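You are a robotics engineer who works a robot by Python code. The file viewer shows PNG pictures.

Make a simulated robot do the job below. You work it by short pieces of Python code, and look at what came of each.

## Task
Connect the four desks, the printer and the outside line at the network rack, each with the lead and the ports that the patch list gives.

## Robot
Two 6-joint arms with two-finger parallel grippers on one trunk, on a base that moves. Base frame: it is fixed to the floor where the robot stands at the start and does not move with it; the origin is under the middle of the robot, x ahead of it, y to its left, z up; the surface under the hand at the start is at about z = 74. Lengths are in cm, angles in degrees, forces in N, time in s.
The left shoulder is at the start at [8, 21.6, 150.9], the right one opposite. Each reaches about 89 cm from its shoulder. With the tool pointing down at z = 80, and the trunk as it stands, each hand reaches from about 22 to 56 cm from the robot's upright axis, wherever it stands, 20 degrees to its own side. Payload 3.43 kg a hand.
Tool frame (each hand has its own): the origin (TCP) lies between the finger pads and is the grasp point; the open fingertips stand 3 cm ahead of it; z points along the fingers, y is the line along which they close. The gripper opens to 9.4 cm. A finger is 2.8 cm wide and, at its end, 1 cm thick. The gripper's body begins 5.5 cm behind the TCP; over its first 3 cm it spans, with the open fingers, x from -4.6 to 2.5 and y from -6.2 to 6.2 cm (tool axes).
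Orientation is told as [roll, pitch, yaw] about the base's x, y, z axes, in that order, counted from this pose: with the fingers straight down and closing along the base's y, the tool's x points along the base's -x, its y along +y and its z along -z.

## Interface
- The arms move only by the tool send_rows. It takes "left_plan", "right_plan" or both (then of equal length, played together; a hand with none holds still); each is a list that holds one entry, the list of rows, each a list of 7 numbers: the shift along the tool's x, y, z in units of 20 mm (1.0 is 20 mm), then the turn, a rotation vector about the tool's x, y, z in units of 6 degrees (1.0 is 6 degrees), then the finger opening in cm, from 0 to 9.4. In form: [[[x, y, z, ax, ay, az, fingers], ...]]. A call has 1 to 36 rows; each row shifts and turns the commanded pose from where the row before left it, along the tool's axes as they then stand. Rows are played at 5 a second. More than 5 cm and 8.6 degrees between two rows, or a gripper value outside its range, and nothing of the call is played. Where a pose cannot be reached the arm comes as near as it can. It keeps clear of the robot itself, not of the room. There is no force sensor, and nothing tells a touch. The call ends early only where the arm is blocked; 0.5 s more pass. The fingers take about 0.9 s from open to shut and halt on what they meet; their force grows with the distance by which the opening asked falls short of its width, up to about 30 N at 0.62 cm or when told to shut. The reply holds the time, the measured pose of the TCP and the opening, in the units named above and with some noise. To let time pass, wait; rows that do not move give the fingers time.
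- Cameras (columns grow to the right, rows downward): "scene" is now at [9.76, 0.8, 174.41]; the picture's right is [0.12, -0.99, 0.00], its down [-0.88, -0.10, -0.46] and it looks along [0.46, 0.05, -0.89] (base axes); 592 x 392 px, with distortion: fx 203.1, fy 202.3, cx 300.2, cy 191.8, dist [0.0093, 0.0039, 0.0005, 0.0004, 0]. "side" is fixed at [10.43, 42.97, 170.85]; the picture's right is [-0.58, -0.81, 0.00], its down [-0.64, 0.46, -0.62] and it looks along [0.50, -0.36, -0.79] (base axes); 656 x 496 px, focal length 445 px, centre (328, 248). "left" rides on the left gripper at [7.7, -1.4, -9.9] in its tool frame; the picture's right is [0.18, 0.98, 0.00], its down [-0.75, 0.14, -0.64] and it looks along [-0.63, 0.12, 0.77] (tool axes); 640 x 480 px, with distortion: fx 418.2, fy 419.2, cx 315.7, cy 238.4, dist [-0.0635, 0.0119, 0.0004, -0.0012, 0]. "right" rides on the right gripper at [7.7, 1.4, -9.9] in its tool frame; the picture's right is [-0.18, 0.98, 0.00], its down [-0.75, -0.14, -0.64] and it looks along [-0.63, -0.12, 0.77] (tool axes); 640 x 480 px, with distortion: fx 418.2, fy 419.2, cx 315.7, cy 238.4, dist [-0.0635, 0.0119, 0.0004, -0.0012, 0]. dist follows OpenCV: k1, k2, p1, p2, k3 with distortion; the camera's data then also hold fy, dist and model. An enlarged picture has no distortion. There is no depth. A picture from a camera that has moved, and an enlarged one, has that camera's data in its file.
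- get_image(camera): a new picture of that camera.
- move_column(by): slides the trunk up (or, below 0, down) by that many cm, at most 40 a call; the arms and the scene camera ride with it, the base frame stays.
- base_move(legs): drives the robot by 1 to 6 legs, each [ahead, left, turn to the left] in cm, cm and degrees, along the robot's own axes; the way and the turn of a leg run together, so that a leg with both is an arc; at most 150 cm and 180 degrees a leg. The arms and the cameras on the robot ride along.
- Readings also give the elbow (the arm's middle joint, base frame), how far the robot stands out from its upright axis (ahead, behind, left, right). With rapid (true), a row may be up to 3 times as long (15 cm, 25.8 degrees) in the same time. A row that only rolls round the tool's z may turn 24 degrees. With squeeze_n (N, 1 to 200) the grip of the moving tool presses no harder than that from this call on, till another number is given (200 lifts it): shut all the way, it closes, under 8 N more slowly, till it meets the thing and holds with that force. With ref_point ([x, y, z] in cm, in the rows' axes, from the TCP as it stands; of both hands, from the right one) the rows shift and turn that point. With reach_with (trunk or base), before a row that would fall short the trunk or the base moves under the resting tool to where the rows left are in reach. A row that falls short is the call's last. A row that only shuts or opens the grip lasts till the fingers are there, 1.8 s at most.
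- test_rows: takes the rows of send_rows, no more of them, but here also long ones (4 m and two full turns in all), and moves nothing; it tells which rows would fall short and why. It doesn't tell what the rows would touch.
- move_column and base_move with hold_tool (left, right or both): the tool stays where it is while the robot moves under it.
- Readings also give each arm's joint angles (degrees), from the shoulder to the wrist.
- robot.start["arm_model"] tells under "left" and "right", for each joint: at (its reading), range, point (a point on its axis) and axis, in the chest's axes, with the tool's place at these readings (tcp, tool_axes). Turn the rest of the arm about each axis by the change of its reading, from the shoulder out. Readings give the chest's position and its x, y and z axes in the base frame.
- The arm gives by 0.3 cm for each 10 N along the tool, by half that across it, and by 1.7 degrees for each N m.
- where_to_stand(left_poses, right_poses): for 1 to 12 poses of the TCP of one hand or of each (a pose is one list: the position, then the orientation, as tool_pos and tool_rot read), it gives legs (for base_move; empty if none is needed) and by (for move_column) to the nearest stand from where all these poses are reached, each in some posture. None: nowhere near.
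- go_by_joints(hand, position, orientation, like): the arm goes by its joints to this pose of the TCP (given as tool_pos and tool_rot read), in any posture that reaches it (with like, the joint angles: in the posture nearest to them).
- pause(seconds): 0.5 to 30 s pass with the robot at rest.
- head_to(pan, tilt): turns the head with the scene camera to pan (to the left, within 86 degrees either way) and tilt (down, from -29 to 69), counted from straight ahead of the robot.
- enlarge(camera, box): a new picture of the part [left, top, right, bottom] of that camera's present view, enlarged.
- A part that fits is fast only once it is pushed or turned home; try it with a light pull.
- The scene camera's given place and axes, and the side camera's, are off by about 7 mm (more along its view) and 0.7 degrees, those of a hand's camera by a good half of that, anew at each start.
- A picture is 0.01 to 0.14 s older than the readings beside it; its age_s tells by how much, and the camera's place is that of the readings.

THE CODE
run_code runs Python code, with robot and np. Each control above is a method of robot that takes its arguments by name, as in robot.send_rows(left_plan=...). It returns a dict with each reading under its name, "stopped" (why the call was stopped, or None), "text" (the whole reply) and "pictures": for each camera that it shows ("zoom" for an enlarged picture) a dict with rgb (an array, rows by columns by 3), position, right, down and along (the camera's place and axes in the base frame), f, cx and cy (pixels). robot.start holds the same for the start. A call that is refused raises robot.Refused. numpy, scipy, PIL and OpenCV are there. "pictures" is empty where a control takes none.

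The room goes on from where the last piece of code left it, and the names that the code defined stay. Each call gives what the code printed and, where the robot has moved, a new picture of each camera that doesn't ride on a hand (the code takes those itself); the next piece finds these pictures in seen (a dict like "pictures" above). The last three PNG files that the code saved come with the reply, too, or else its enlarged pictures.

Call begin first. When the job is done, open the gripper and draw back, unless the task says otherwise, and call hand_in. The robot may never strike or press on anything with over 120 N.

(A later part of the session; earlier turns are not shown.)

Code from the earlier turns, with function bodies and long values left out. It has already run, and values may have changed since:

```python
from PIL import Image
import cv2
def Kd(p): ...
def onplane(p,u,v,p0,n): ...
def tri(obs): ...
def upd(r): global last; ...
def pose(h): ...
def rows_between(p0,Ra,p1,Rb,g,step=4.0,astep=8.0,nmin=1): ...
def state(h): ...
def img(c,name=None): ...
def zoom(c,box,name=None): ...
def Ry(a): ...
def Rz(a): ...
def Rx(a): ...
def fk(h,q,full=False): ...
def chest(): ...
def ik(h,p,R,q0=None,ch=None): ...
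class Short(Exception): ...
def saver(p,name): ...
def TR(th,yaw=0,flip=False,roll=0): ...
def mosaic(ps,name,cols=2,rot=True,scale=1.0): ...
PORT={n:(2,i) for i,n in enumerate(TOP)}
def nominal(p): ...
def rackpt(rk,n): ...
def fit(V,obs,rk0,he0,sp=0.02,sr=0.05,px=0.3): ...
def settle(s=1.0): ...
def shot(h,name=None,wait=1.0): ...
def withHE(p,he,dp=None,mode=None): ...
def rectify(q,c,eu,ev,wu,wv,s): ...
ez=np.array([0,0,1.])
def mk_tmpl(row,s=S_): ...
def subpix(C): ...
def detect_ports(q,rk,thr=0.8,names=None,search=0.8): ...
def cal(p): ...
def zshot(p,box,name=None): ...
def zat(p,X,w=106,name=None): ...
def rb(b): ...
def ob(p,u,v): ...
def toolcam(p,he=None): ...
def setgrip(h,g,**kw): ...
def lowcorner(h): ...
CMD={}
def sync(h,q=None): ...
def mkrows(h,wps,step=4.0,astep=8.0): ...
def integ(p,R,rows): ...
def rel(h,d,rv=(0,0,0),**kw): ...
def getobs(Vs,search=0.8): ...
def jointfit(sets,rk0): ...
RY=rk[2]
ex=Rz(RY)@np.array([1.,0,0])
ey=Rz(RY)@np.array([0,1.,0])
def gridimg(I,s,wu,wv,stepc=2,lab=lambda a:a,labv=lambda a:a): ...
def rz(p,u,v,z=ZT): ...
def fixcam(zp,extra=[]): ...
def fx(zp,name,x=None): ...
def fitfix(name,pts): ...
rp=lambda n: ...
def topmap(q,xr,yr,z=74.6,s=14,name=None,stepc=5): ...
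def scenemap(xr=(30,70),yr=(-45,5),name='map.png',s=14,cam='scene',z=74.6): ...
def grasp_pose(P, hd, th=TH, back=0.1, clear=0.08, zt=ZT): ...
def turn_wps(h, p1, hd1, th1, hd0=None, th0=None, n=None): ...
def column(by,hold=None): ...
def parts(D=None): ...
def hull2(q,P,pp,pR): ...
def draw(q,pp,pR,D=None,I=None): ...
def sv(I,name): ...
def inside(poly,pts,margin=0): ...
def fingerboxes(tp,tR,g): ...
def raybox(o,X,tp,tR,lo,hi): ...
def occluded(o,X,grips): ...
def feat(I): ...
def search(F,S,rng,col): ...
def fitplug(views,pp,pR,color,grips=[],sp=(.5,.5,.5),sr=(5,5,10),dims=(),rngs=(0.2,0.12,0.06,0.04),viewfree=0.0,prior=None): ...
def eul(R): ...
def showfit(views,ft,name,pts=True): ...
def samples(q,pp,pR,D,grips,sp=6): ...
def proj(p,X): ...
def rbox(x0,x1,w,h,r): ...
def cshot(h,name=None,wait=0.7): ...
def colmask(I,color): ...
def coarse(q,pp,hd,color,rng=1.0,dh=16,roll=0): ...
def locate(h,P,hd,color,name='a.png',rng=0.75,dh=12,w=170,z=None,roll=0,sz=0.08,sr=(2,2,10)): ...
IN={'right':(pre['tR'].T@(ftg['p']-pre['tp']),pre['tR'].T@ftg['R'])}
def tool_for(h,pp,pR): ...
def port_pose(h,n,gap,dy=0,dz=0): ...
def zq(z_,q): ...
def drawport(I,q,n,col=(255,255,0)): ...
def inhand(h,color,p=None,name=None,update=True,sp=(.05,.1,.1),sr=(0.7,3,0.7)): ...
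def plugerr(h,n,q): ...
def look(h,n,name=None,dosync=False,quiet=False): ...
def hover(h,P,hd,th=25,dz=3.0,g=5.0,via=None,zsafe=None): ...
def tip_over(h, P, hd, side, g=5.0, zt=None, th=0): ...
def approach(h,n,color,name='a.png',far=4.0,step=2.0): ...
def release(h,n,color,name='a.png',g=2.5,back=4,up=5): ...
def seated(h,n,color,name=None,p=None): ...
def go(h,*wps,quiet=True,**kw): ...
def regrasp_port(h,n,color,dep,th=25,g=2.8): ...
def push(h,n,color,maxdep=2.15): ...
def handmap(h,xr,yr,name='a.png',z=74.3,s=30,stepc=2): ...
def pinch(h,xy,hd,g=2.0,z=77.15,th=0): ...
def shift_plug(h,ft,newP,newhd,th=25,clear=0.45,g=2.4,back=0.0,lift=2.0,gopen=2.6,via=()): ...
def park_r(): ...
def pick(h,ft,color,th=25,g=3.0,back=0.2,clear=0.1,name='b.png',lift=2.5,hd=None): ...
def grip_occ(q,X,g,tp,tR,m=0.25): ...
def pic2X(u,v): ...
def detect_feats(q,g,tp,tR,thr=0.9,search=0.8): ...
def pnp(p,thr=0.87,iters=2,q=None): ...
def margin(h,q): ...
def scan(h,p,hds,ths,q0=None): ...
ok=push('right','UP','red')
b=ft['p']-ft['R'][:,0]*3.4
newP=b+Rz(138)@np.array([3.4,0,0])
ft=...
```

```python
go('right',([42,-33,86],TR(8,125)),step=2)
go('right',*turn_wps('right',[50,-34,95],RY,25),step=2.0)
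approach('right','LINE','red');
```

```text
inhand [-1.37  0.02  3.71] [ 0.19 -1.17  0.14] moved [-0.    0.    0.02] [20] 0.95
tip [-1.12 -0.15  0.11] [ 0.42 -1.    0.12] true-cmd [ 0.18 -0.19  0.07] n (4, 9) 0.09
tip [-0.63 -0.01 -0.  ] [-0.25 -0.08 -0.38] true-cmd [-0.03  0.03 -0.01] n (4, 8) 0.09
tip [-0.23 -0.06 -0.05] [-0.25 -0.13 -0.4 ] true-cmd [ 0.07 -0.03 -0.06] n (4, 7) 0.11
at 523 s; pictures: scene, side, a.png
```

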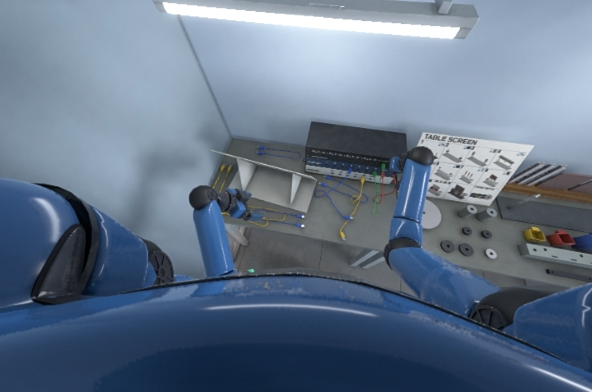

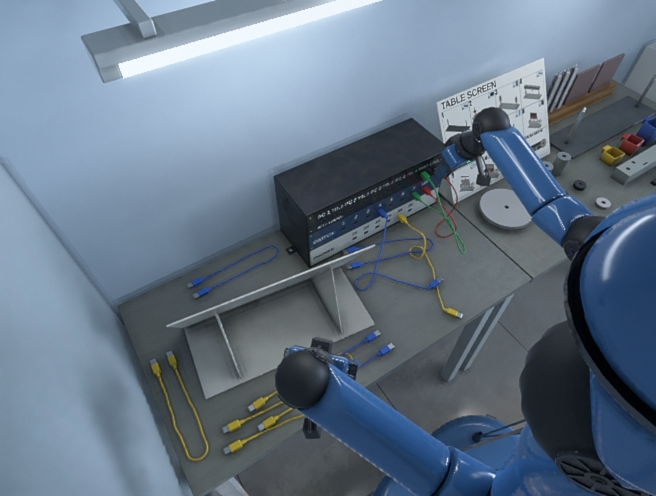

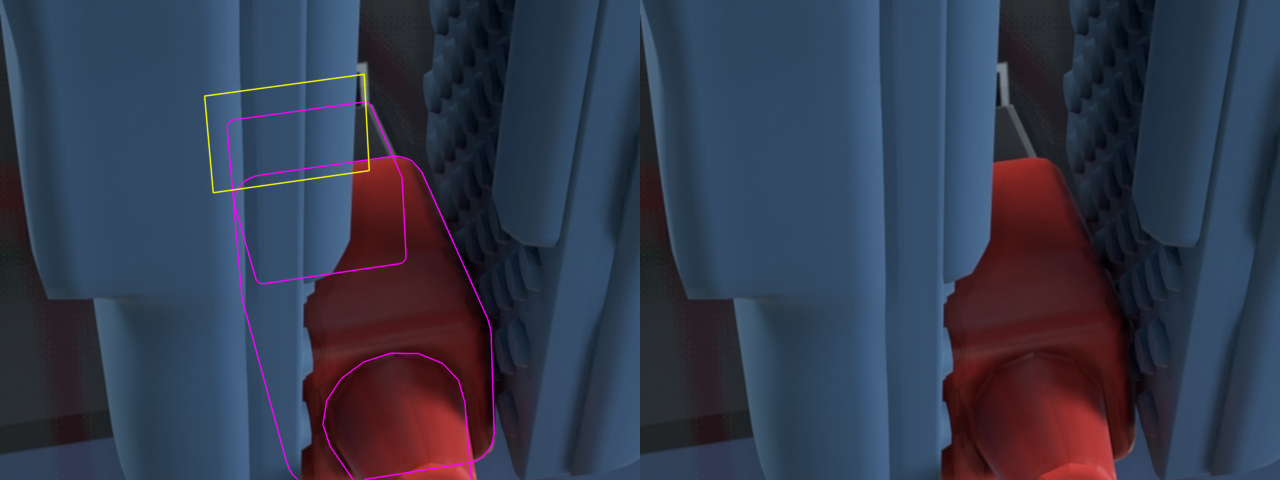

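```python
def fine(h,n,tol=0.045):
    for k in range(3):
        q,e=look(h,n,quiet=True)
        if abs(e[0][1])<tol and abs(e[0][2])<tol: break
        CMD[h]=(CMD[h][0]+0.8*(ey*e[0][1]+ez*e[0][2]),CMD[h][1]); go(h,port_pose(h,n,0.3),test=False)
    print('fine',e[0]); return e
fine('right','LINE')
ok=push('right','LINE','red'); print(ok)
if ok:
    release('right','LINE','red'); go('right',([52,-36,101],None),([42,-44,100],TR(15,0))); scenemap((30,70),(-41,4),s=16)
```

```text
fine [-0.24  0.04  0.01]
tip [ 0.35 -0.01  0.01] [-0.22 -0.09 -0.36] true-cmd [-0.2   0.04  0.01] n (4, 7) 0.14
 cmd 1.2 tip [ 0.81 -0.    0.01]
 cmd 1.5 tip [ 1.14 -0.   -0.01]
 cmd 1.75 tip [ 1.27 -0.   -0.01]
 cmd 1.9 tip [ 1.28 -0.   -0.01]
 pull test tip [ 1.27 -0.    0.  ] deflection 0.22
inhand [-1.37  0.05  3.7 ] [ 0.08 -1.71  0.56] moved [-0.    0.02  0.01] [26] 0.92
True
seated LINE [0.08 0.01 0.03] [ 1.87 -1.08  0.31] [100]
at 541 s; pictures: scene, side, a.png, map.png
```

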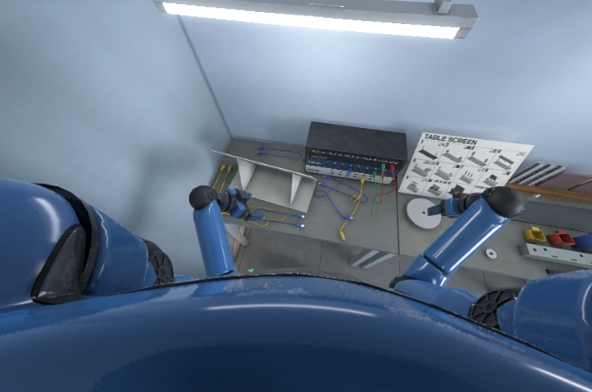

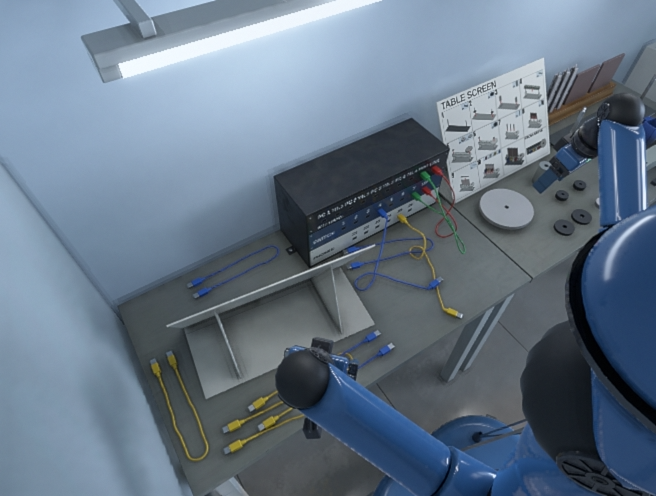

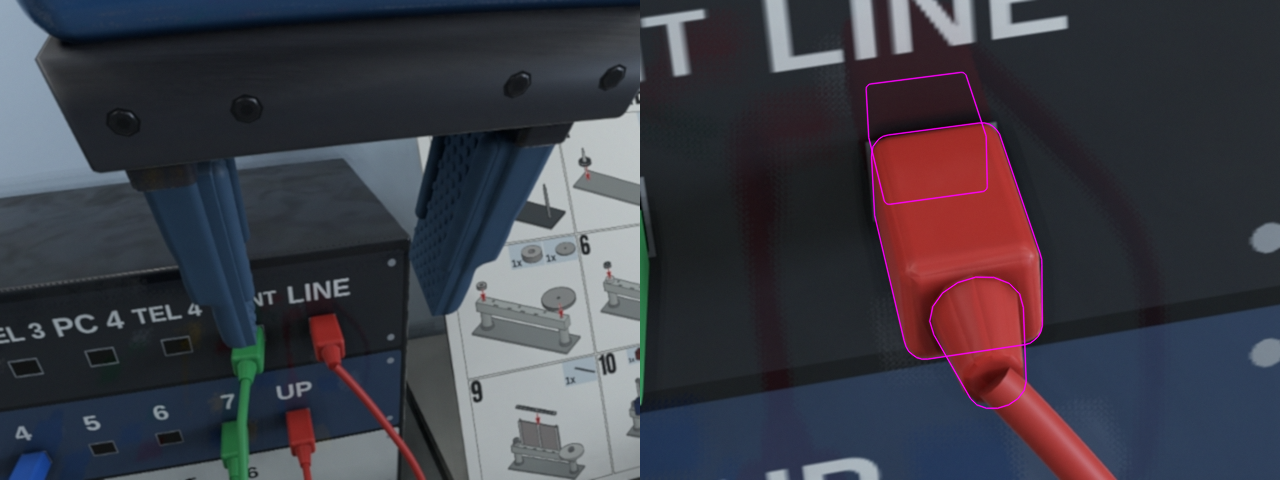

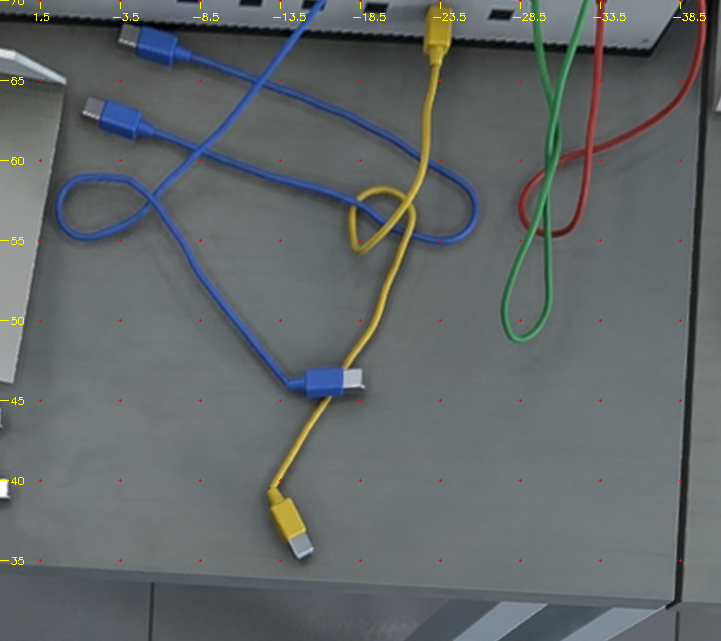

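```python
go('right',([48,-20,98],TR(15,20)),([54,-11,94],TR(28,58)),g=4.5)
p,R=grasp_pose([62.7,-2.4],60,30)
go('right',(p+[-1.5,-1.5,9],R),(p+[0,0,4.5],R),step=1.5,quiet=False)
ft=locate('right',[62.7,-2.4],68,'blue',sr=(10,3,10),w=240)
```

```text
right: [61.44, -4.83, 81.85] [-0.2, -29.9, 59.9] g=4.47 j=[-9.3, 24.8, 0.0, 53.0, 26.1, -60.3, -60.2] err [ 0.15  0.01 -0.08] 0.3
plug [62.75 -2.2  74.65] [-0.2  -0.32 70.76] [90] 1.0
at 548 s; pictures: scene, side, a.png
```

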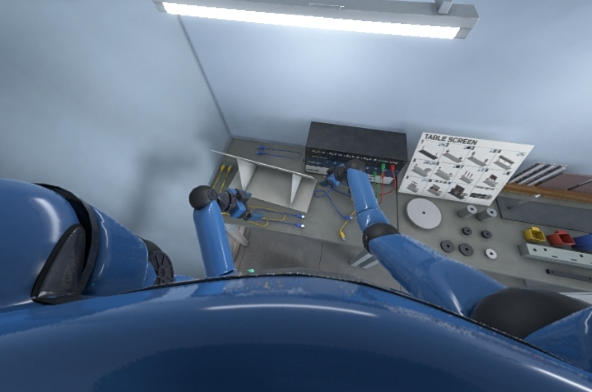

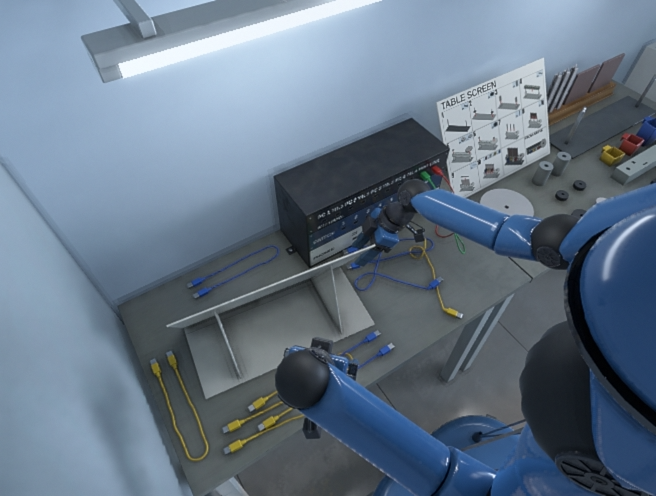

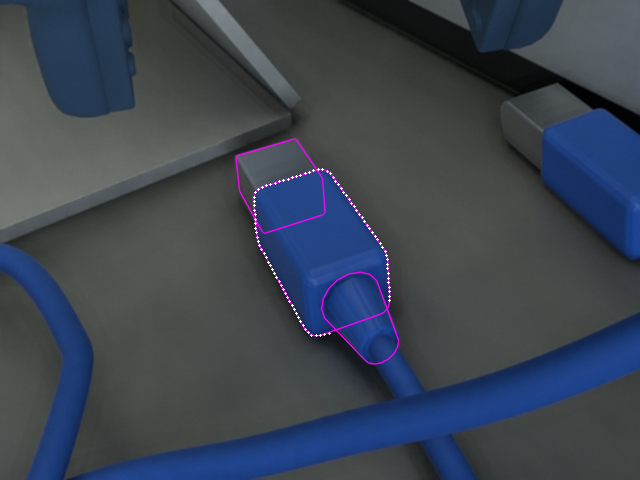

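```python
pick('right',ft,'blue',th=30,g=2.6,hd=66)
go('right',([60,-6,86],TR(30,55)),([55,-9,96],TR(32,25)),step=1.2)
go('left',([36,18,95],TR(38,-55)))
p=cshot('left'); zat(p,[57,-15,82],230,'a.png')
go('right',([53,-12,106],TR(40,0)),step=1.0)
p=cshot('left'); zat(p,[57,-17,82],230,'c.png');
```

```text
pre-grasp [-1.08  0.15  3.91] [ 0.13 -0.81  5.06] ahead of corner 0.18 below 0.95 [85] 0.98
width 1.27 1.27
inhand [-1.14  0.02  3.84] [-0.54  4.83 -0.85] moved [ 0.01 -0.01  0.09] [62] 0.97
at 563 s; pictures: scene, side, b.png, a.png, c.png
```

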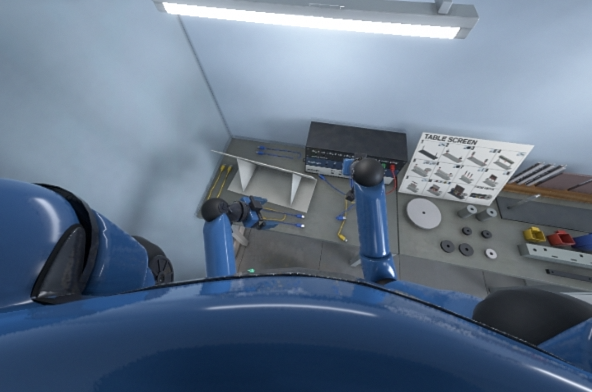

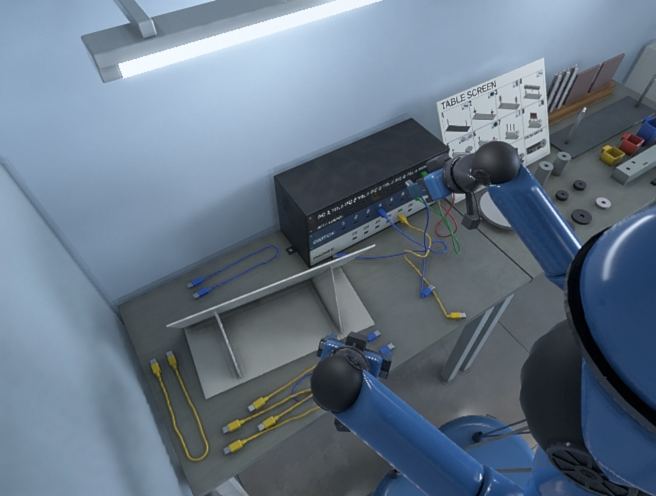

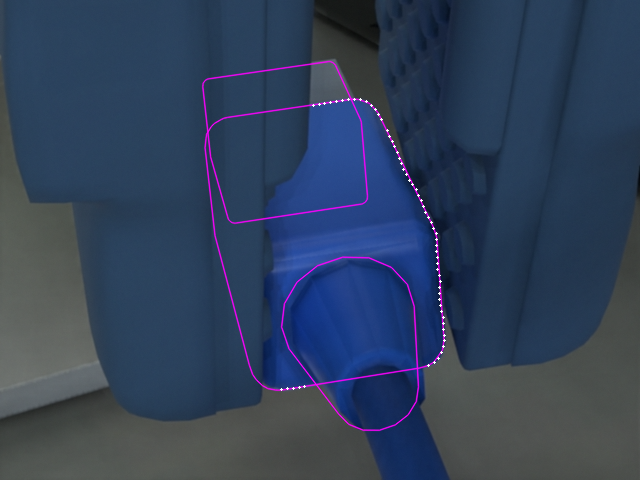

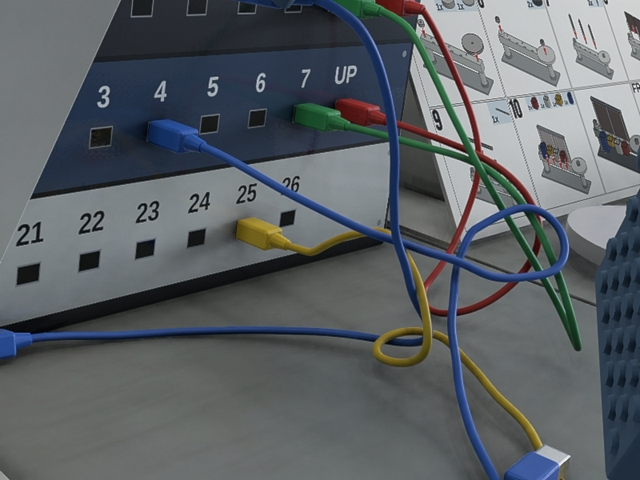

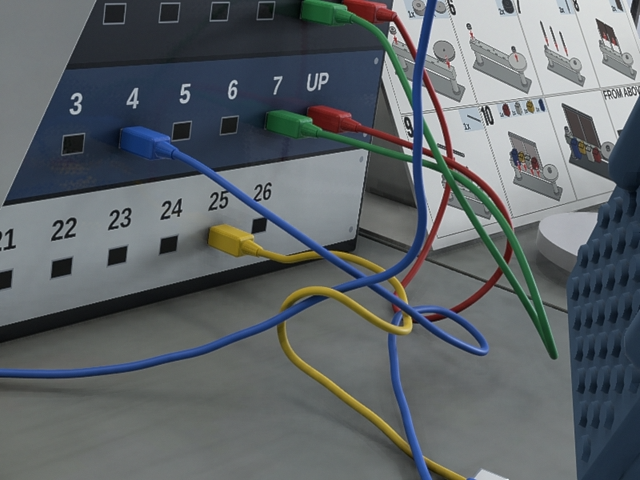

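```python
go('right',([53,-16,112],TR(45,-5)),step=1.0)
column(9,'left')
p=cshot('left'); zat(p,[57,-17,84],260,'a.png')
print(scan('right',[53,-20,128],(-30,-15,0),(50,60,70,80)))
```

```text
[-0.02, -0.01, 150.15]
left: [36.06, 18.04, 94.88] [0.2, -37.7, -55.2] g=9.39 j=[18.0, -21.6, 0.0, 111.2, 36.5, -79.3, -76.7]
right: [52.8, -15.95, 120.93] [-0.1, -45.1, -5.0] g=1.27 j=[-13.0, 5.3, 0.0, 132.2, -12.9, -93.7, 12.2]
[(16.2, -30, 80), (13.8, -30, 70), (13.0, -30, 60), (10.5, -15, 80), (9.4, -30, 50)]
at 569 s; pictures: scene, side, a.png
```

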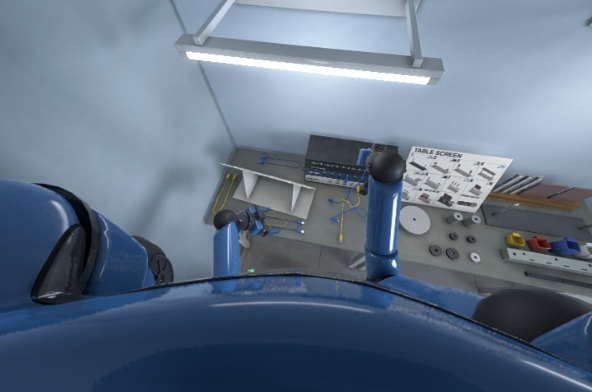

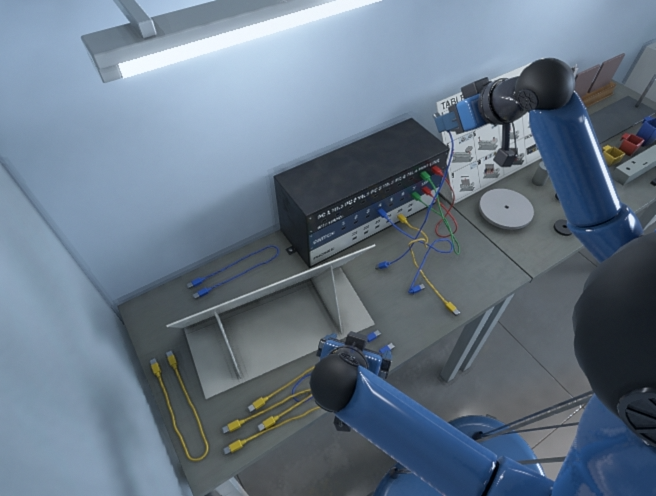

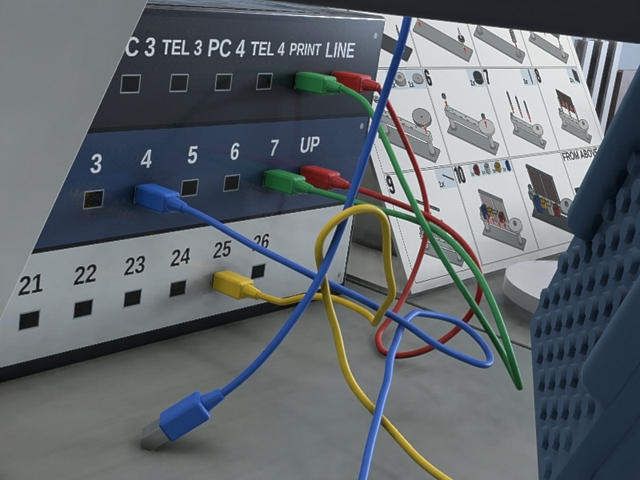

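```python
go('right',([53,-22,128],TR(65,-32)),step=0.8)
p=cshot('left'); zat(p,[57,-17,86],260,'a.png')
print(scan('right',[53,-28,135],(-60,-45,-30,-15,0),(50,60,70,80,90,100)))
```

```text
[(28.2, -60, 100), (25.0, -60, 90), (22.6, -60, 80), (19.4, -45, 100), (15.8, -45, 90)]
at 573 s; pictures: scene, side, a.png
```

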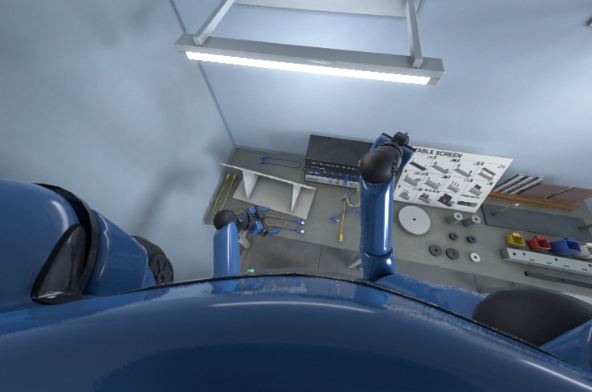

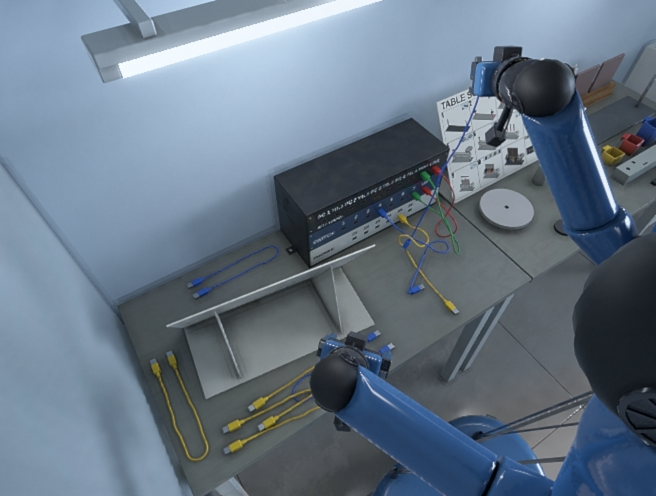

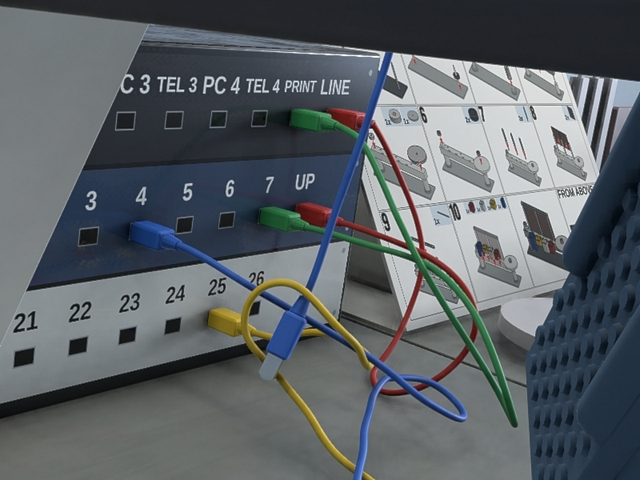

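```python
go('right',([51,-24,134],TR(80,-45)),step=0.7); settle(1.5)
p=cshot('left'); zat(p,[55,-19,86],260,'a.png');
```

```text
at 578 s; pictures: scene, side, a.png
```

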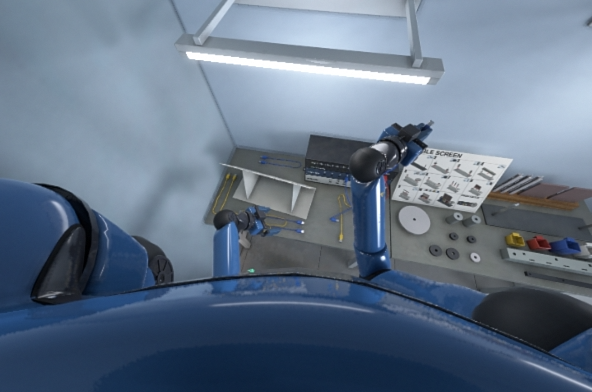

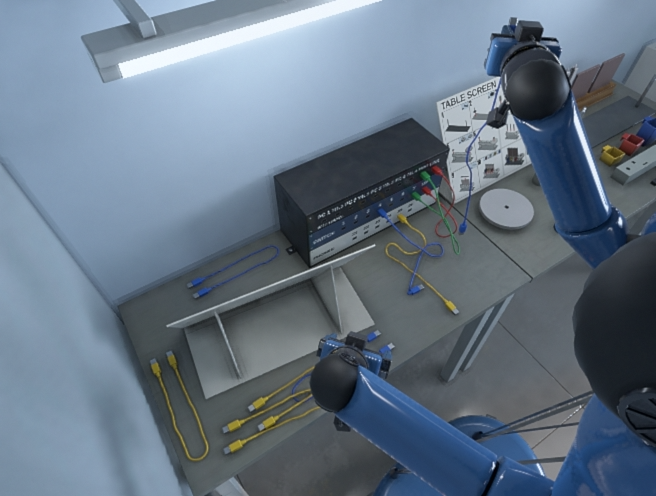

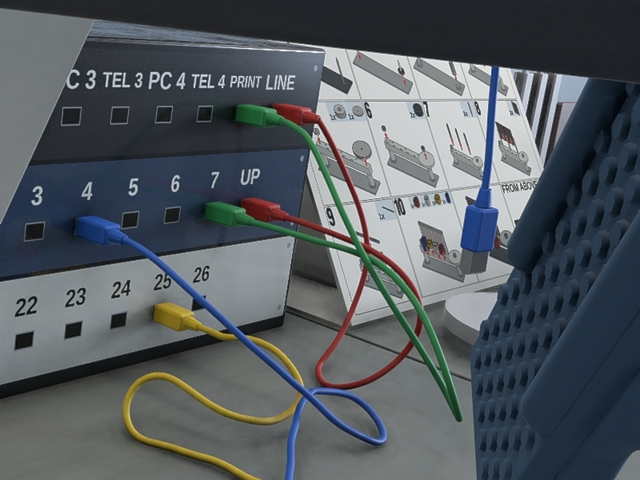

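```python
def okrows(h,wps,step=3.0):
    rows,_,_=mkrows(h,wps,step)
    return len(rows)<=36 and 'every row is in reach' in robot.test_rows(**{h+'_plan':[rows]})['text']
def flexgo(h,p,hd,th,step=1.2,dhs=(0,-15,15,-30,30),dths=(0,-10,10,-20,20)):
    c=sorted([(abs(a)/15+abs(b)/10,a,b) for a in dhs for b in dths])
    for _,a,b in c:
        q,e=ik(h,p,TR(th+b,hd+a))
        if e>0.05 or margin(h,q)<2: continue
        if okrows(h,[(p,TR(th+b,hd+a))]):
            go(h,(p,TR(th+b,hd+a)),step=step); print('flex',p,hd+a,th+b); return
    raise Short('no orientation for '+str(p))
flexgo('right',[44,-33,129],-45,82)
flexgo('right',[39,-35,125],-40,82); settle(2)
p=cshot('left'); zat(p,[39,-33,79],130,'a.png');
```

```text
flex [44, -33, 129] -45 82
flex [39, -35, 125] -55 82
at 587 s; pictures: scene, side, a.png
```

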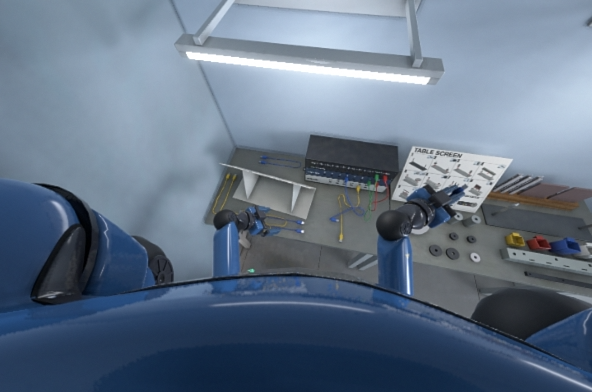

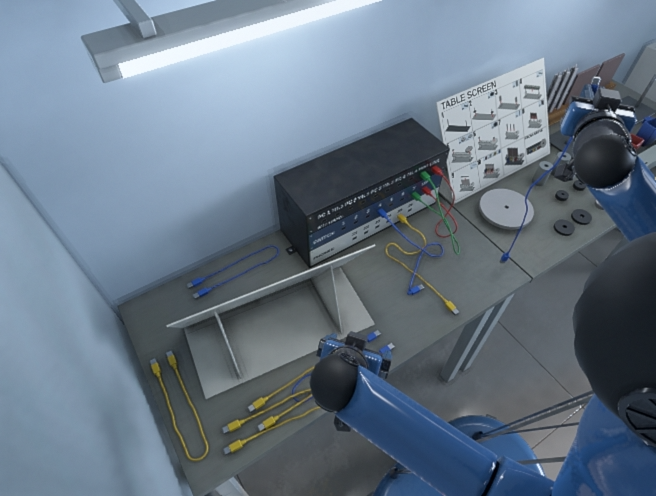

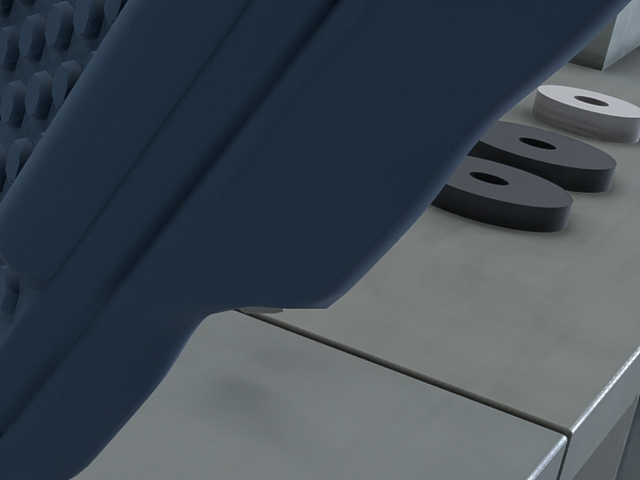

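```python
go('left',([36,18,95],TR(38,-68)))
flexgo('right',[39,-35,121.8],-55,80,step=0.8)
flexgo('right',[39,-27,118],-45,72,step=1.0)
flexgo('right',[42,-19,110],-30,55,step=1.0)
p=cshot('left'); zat(p,[40,-28,78],170,'b.png')
flexgo('right',[49,-19,98],-10,38,step=1.2)
go('right',([55,-21.5,89],TR(30,RY)),step=1.2)
p=cshot('left'); zat(p,[48,-25,78],260,'c.png')
approach('right','S6','blue'); fine('right','S6');
```

```text
flex [39, -35, 121.8] -55 80
flex [39, -27, 118] -45 72
flex [42, -19, 110] -30 55
flex [49, -19, 98] -10 38
inhand [-1.14  0.01  3.83] [-0.66  4.5  -0.94] moved [-0.   -0.    0.01] [57] 0.88
tip [-1.11 -0.12 -0.01] [-0.28 -0.57 -0.24] true-cmd [ 0.18 -0.11 -0.04] n (8, 8) 0.05
tip [-0.59  0.06  0.01] [ 0.12  0.03 -0.25] true-cmd [0.02 0.07 0.01] n (8, 10) 0.04
tip [-0.37 -0.01 -0.02] [ 0.11  0.03 -0.25] true-cmd [-0.07  0.01 -0.02] n (6, 10) 0.05
fine [-0.37 -0.   -0.03]
at 608 s; pictures: scene, side, b.png, c.png, a.png
```

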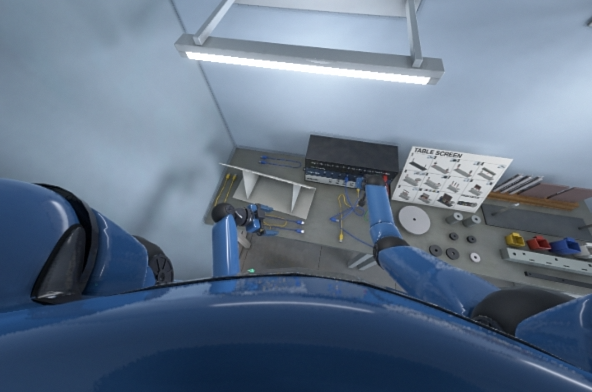

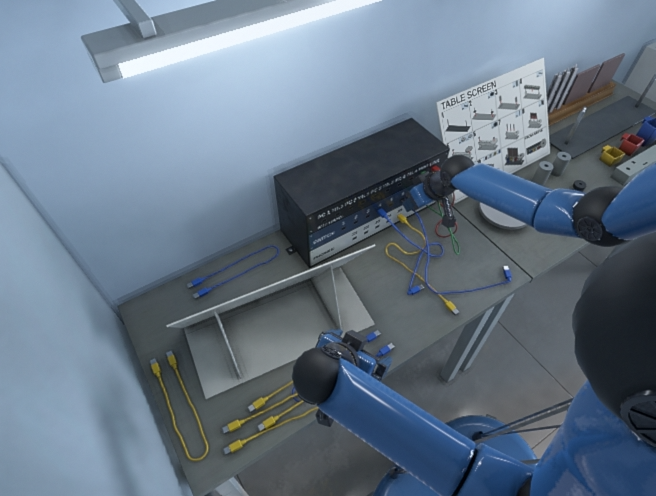

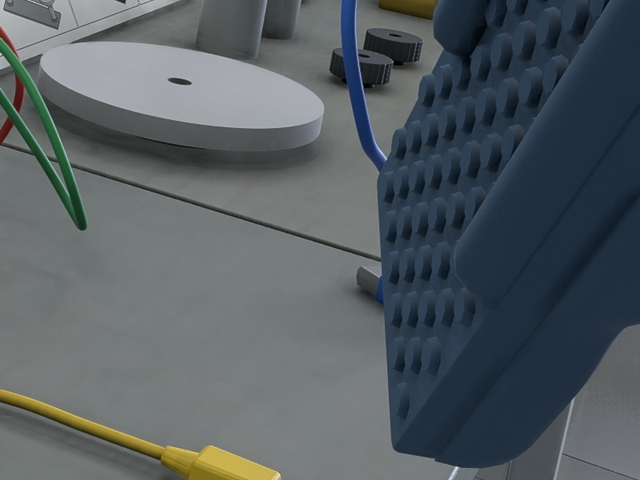

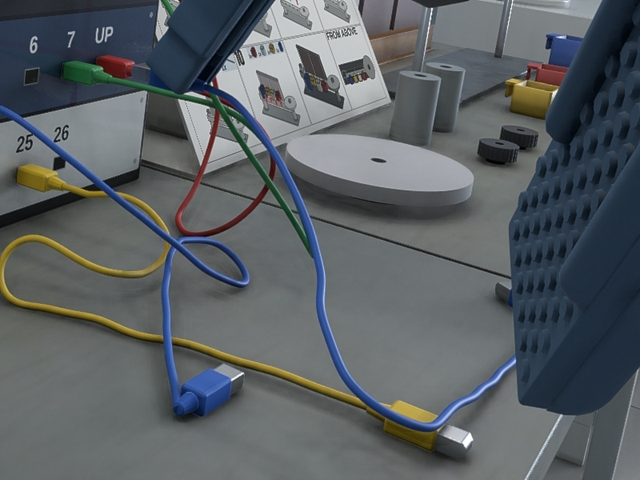

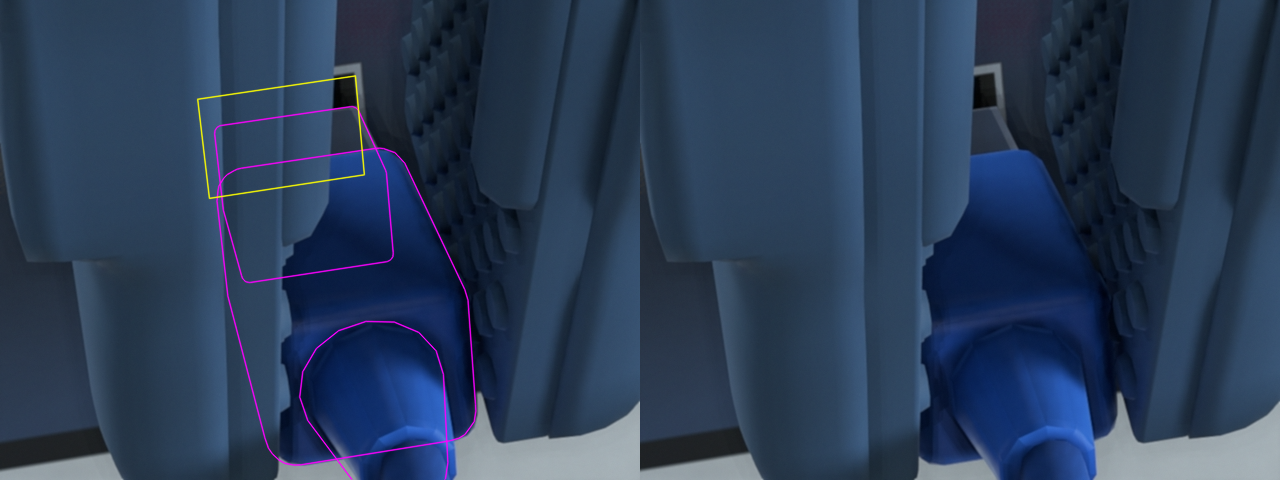

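```python
ok=push('right','S6','blue'); print(ok)
if ok:
    release('right','S6','blue',back=5,up=6); go('right',([52,-24,100],None),([42,-44,100],TR(15,0))); scenemap((30,70),(-41,4),s=16)
```

```text
tip [ 0.29 -0.03  0.01] [ 0.14  0.14 -0.16] true-cmd [-0.25 -0.01  0.02] n (6, 10) 0.05
 cmd 1.2 tip [ 0.7  -0.03  0.01]
 cmd 1.5 tip [ 0.79 -0.02  0.01]
 cmd 1.75 tip [ 1.18 -0.02  0.01]
 cmd 1.9 tip [ 1.18 -0.02  0.01]
 pull test tip [ 1.17 -0.02  0.02] deflection 0.24
inhand [-1.15  0.02  3.81] [-0.73  3.84 -1.03] moved [-0.    0.    0.02] [64] 0.81
True
seated S6 [0.03 0.   0.02] [ 1.74 -0.07  1.43] [93]
at 624 s; pictures: scene, side, a.png, map.png
```

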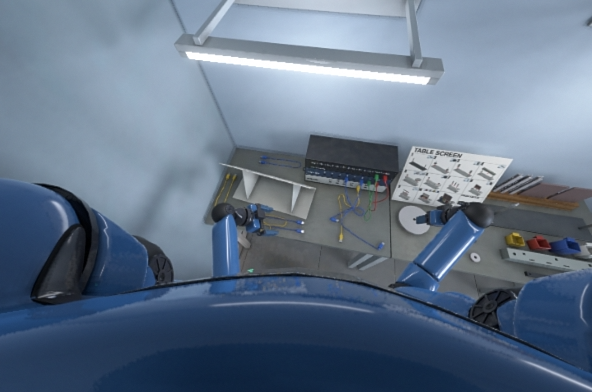

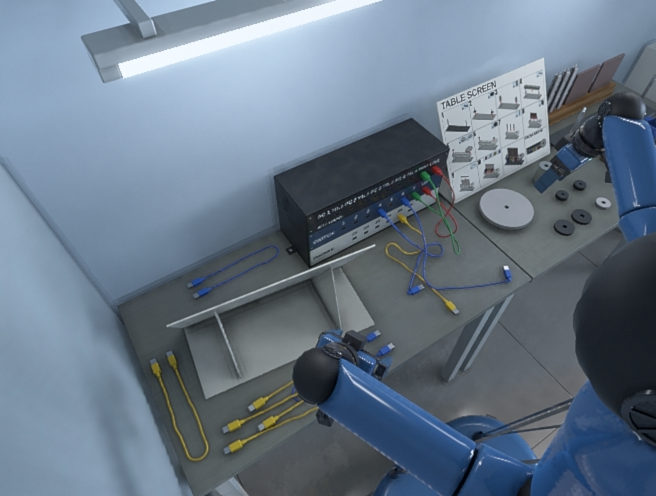

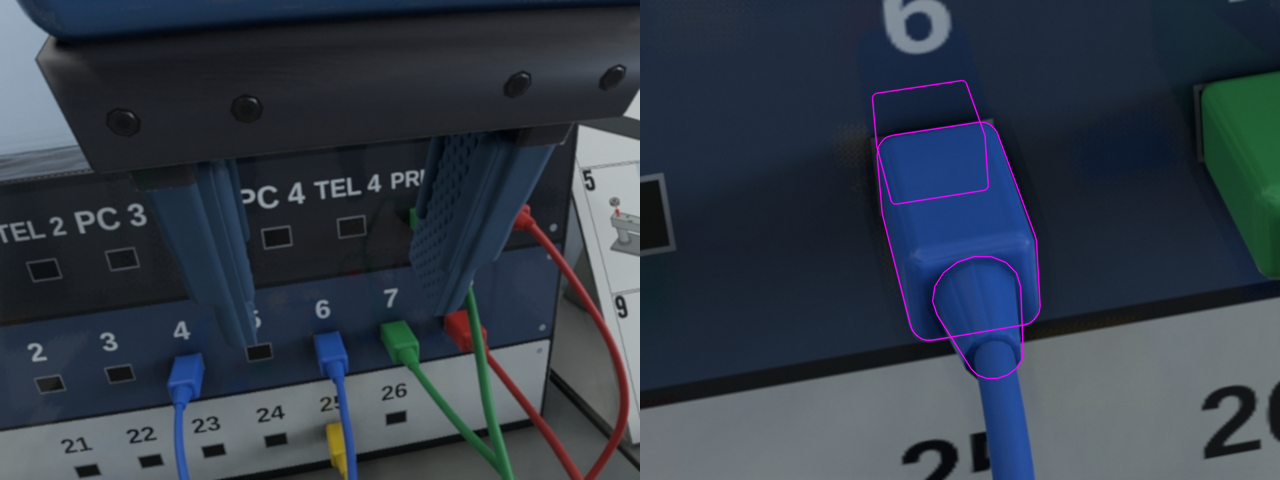

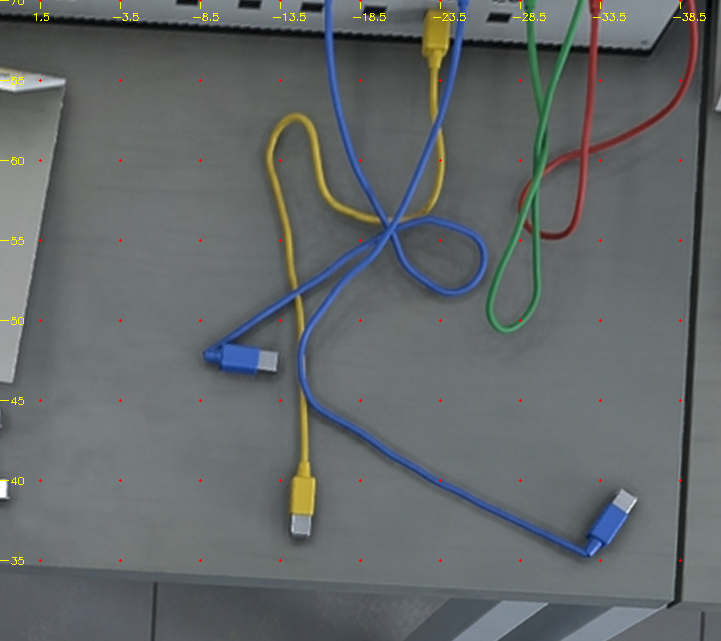

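```python
COLOR={'S7':'green','PRINT':'green','UP':'red','LINE':'red'}
for n in PORT:
    if n not in COLOR: COLOR[n]='blue' if n.startswith(('PC','S')) else 'yellow'
def sidecheck(h,names,name='a.png',p=None,w=80):
    p=p or cshot(h); q=cal(p); ims=[]
    for n in names:
        zz=cal(zat(p,rp(n)-ex*0.8,w)); 
        try:
            ft=fitplug([zz],rp(n)+ex*0.1,Rz(RY),COLOR[n],sp=(.4,.1,.1),sr=(2,2,2),rngs=(0.25,0.1,0.05))
            print(n,Rz(-RY)@(ft['p']-rp(n)),ft['n'],round(ft['inl'],2))
        except Exception as e_: print(n,'fit failed')
        I=np.ascontiguousarray(cv2.resize(np.asarray(zz['rgb'])[::-1,::-1],(420,315),interpolation=cv2.INTER_AREA))
        I=np.clip(255*(I/255.)**0.7,0,255).astype(np.uint8)
        cv2.putText(I,n,(5,20),0,0.6,(255,255,0),2); ims.append(I)
    while len(ims)%3: ims.append(np.zeros_like(ims[0]))
    Image.fromarray(np.vstack([np.hstack(ims[i:i+3]) for i in range(0,len(ims),3)])).save(name); return p
go('right',([52,-22,104],TR(25,-30)),([61.5,-14,99],TR(22,-75)),g=9.4)
p=sidecheck('right',['S4','S6','S7','UP','P25','LINE']); saver(p,'b.png')
```

```text
S4 [0.   0.01 0.02] [75] 1.0
S6 [ 0.03 -0.14 -0.1 ] [131] 0.98
S7 [ 0.   -0.14 -0.06] [118] 0.99
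UP [ 0.01 -0.11 -0.04] [107] 1.0
P25 [ 0.03 -0.08 -0.02] [120] 0.98
LINE [-0.03 -0.09  0.03] [109] 0.97
at 628 s; pictures: scene, side, a.png, b.png
```

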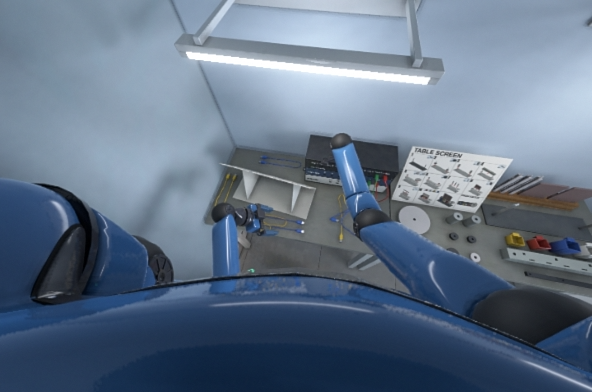

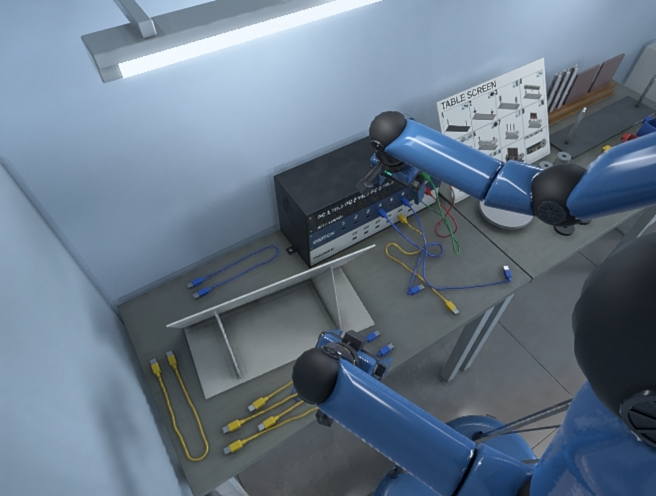

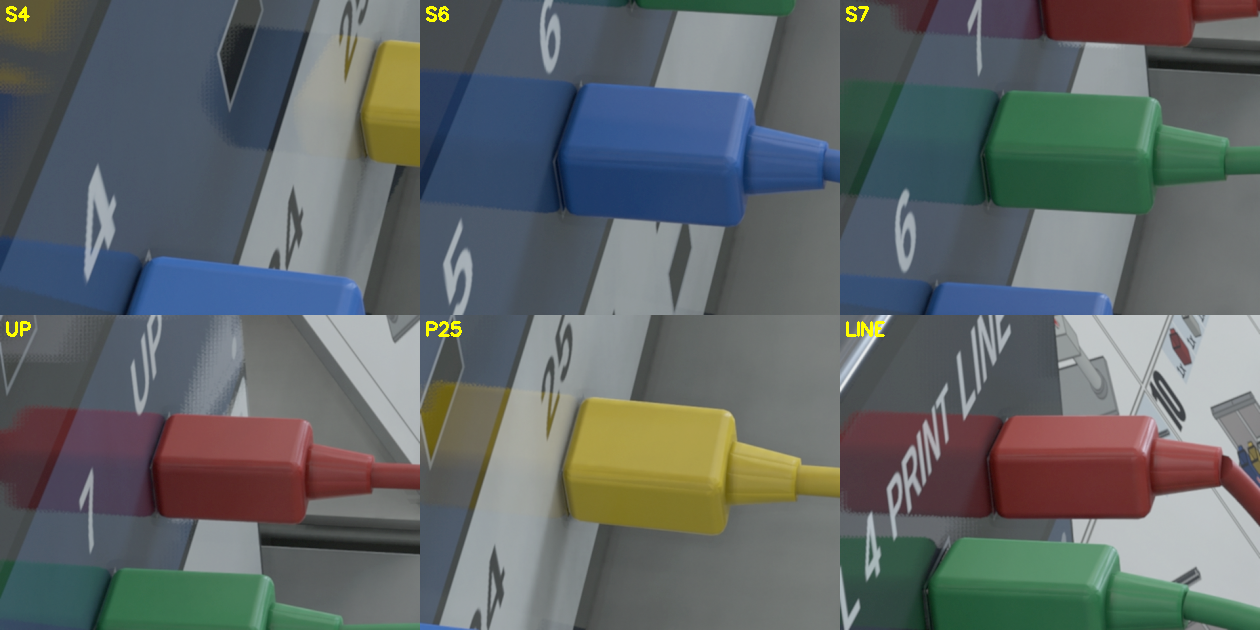

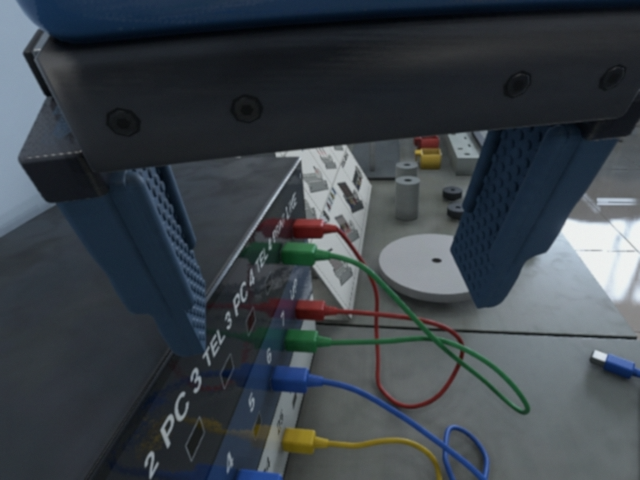

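```python
go('right',([52,-22,104],TR(25,-30)),([42,-44,102],TR(15,0)))
go('left',([34,20,96],TR(15,-25)),([30,22,92],TR(0,-10)),g=9.4)
handmap('left',(33,49),(10,32),name='a.png',z=74.4,s=36)
go('left',([42,42,108],TR(20,20))); settle()
scenemap((32,76),(-2,56),s=14,name='b.png');
```

```text
at 638 s; pictures: scene, side, a.png, b.png
```

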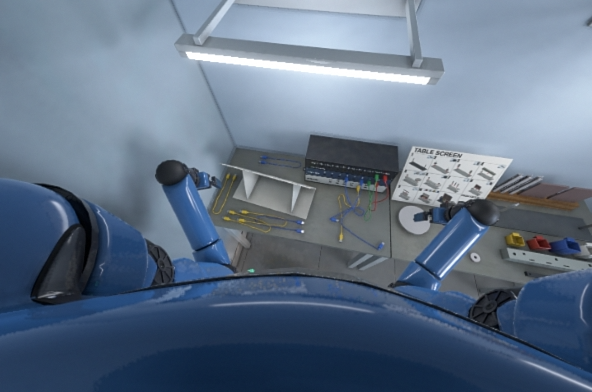

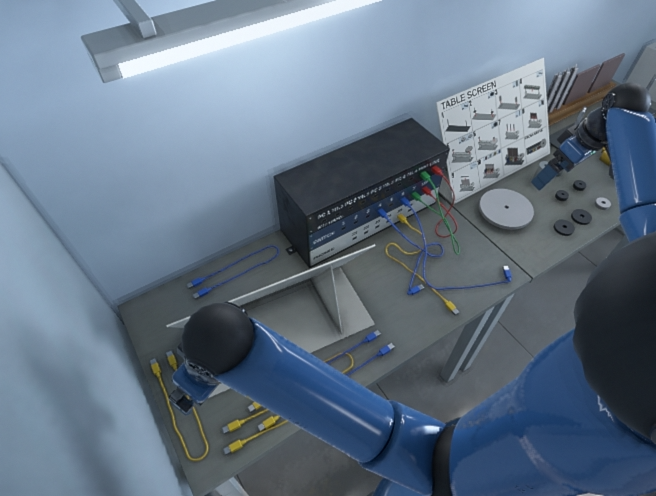

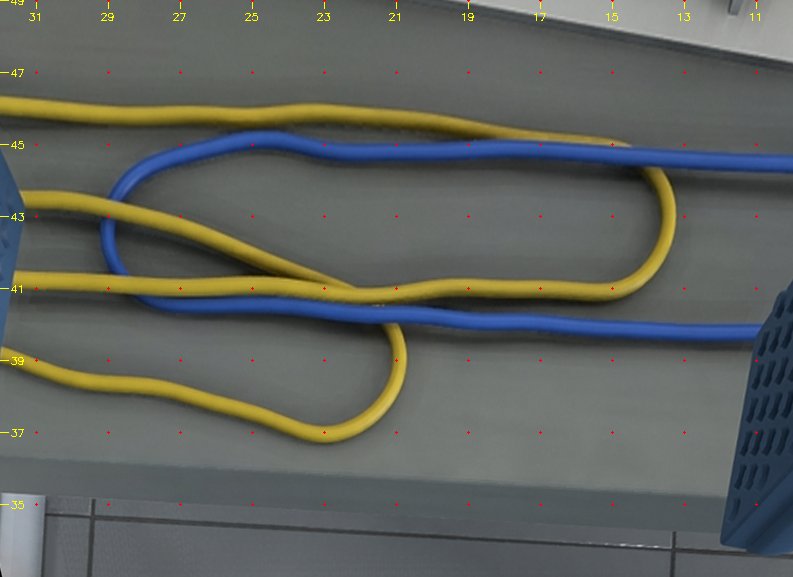

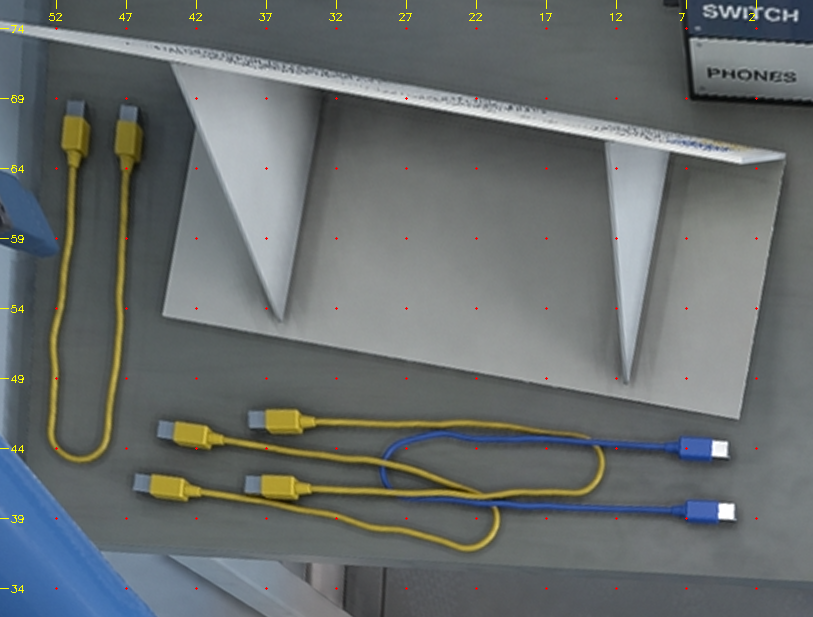

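```python
BT=[np.array([51.2,2.3,100.2]),np.array([57.8,43.8,100.2])]; BB=[np.array([65.3,0.1,74.]),np.array([71.9,41.6,74.])]
BP=np.array([(BT[0]*(1-a)+BT[1]*a)*(1-b)+(BB[0]*(1-a)+BB[1]*a)*b for a in np.linspace(0,1,30) for b in np.linspace(0,1,20)])
def armclear(h,q,cz):
    P,Rt,pts=fk(h,q,True); c=np.array([0,0,cz]); sh,el,wr=pts[1]+c,pts[3]+c,pts[5]+c; P=P+c
    def d(a,b): 
        S=a+np.linspace(0,1,20)[:,None]*(b-a); return np.linalg.norm(S[:,None]-BP[None],axis=2).min()
    G=np.array([[x,y,z] for x in(-2.6,2.6) for y in(-6.2,0,6.2) for z in(-5,-10)]+[[-4.6,y,z] for y in(-2.5,2.5) for z in(-6,-9.6)]+[[x,y+(1.4 if h=='right' else -1.4),z] for x,z in((7,-11.5),(10.5,-11.5),(8.8,-10),(8.8,-13.2)) for y in(-2,2)])
    return dict(el=el,upper=round(d(sh,el),1),fore=round(d(el,wr),1),wrist=round(d(wr,P-Rt[:,2]*10),1),grip=round(np.linalg.norm((P+G@Rt.T)[:,None]-BP[None],axis=2).min(),1))
Rt=TR(25,0); IN['left']=(np.array([-1.3,0,3.72]),Rt.T); INr=IN['right']; IN['right']=(np.array([-1.3,0,3.72]),Rt.T)
for h,names in(('left',['P24','P22','P21','S3','S1']),('right',['P21','S1','PC2','TEL1','PC1'])):
  for n in names:
    for cz in(128,135,141):
        p,R=port_pose(h,n,-1.9); q,e=ik(h,p,R,[-30 if h=='left' else -20,20,0,60,0,-60,30],ch=(np.array([0,0,cz]),np.eye(3)))
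        if e<0.05 and q[3]>20: best=(cz,q,armclear(h,q,cz))
    print(h,n,best)
IN['right']=INr
```

```text
Traceback (most recent call last):
  File "code91", line 16, in <module>
    print(h,n,best)
              ^^^^
NameError: name 'best' is not defined
at 638 s; pictures: none, as the robot has not moved
```

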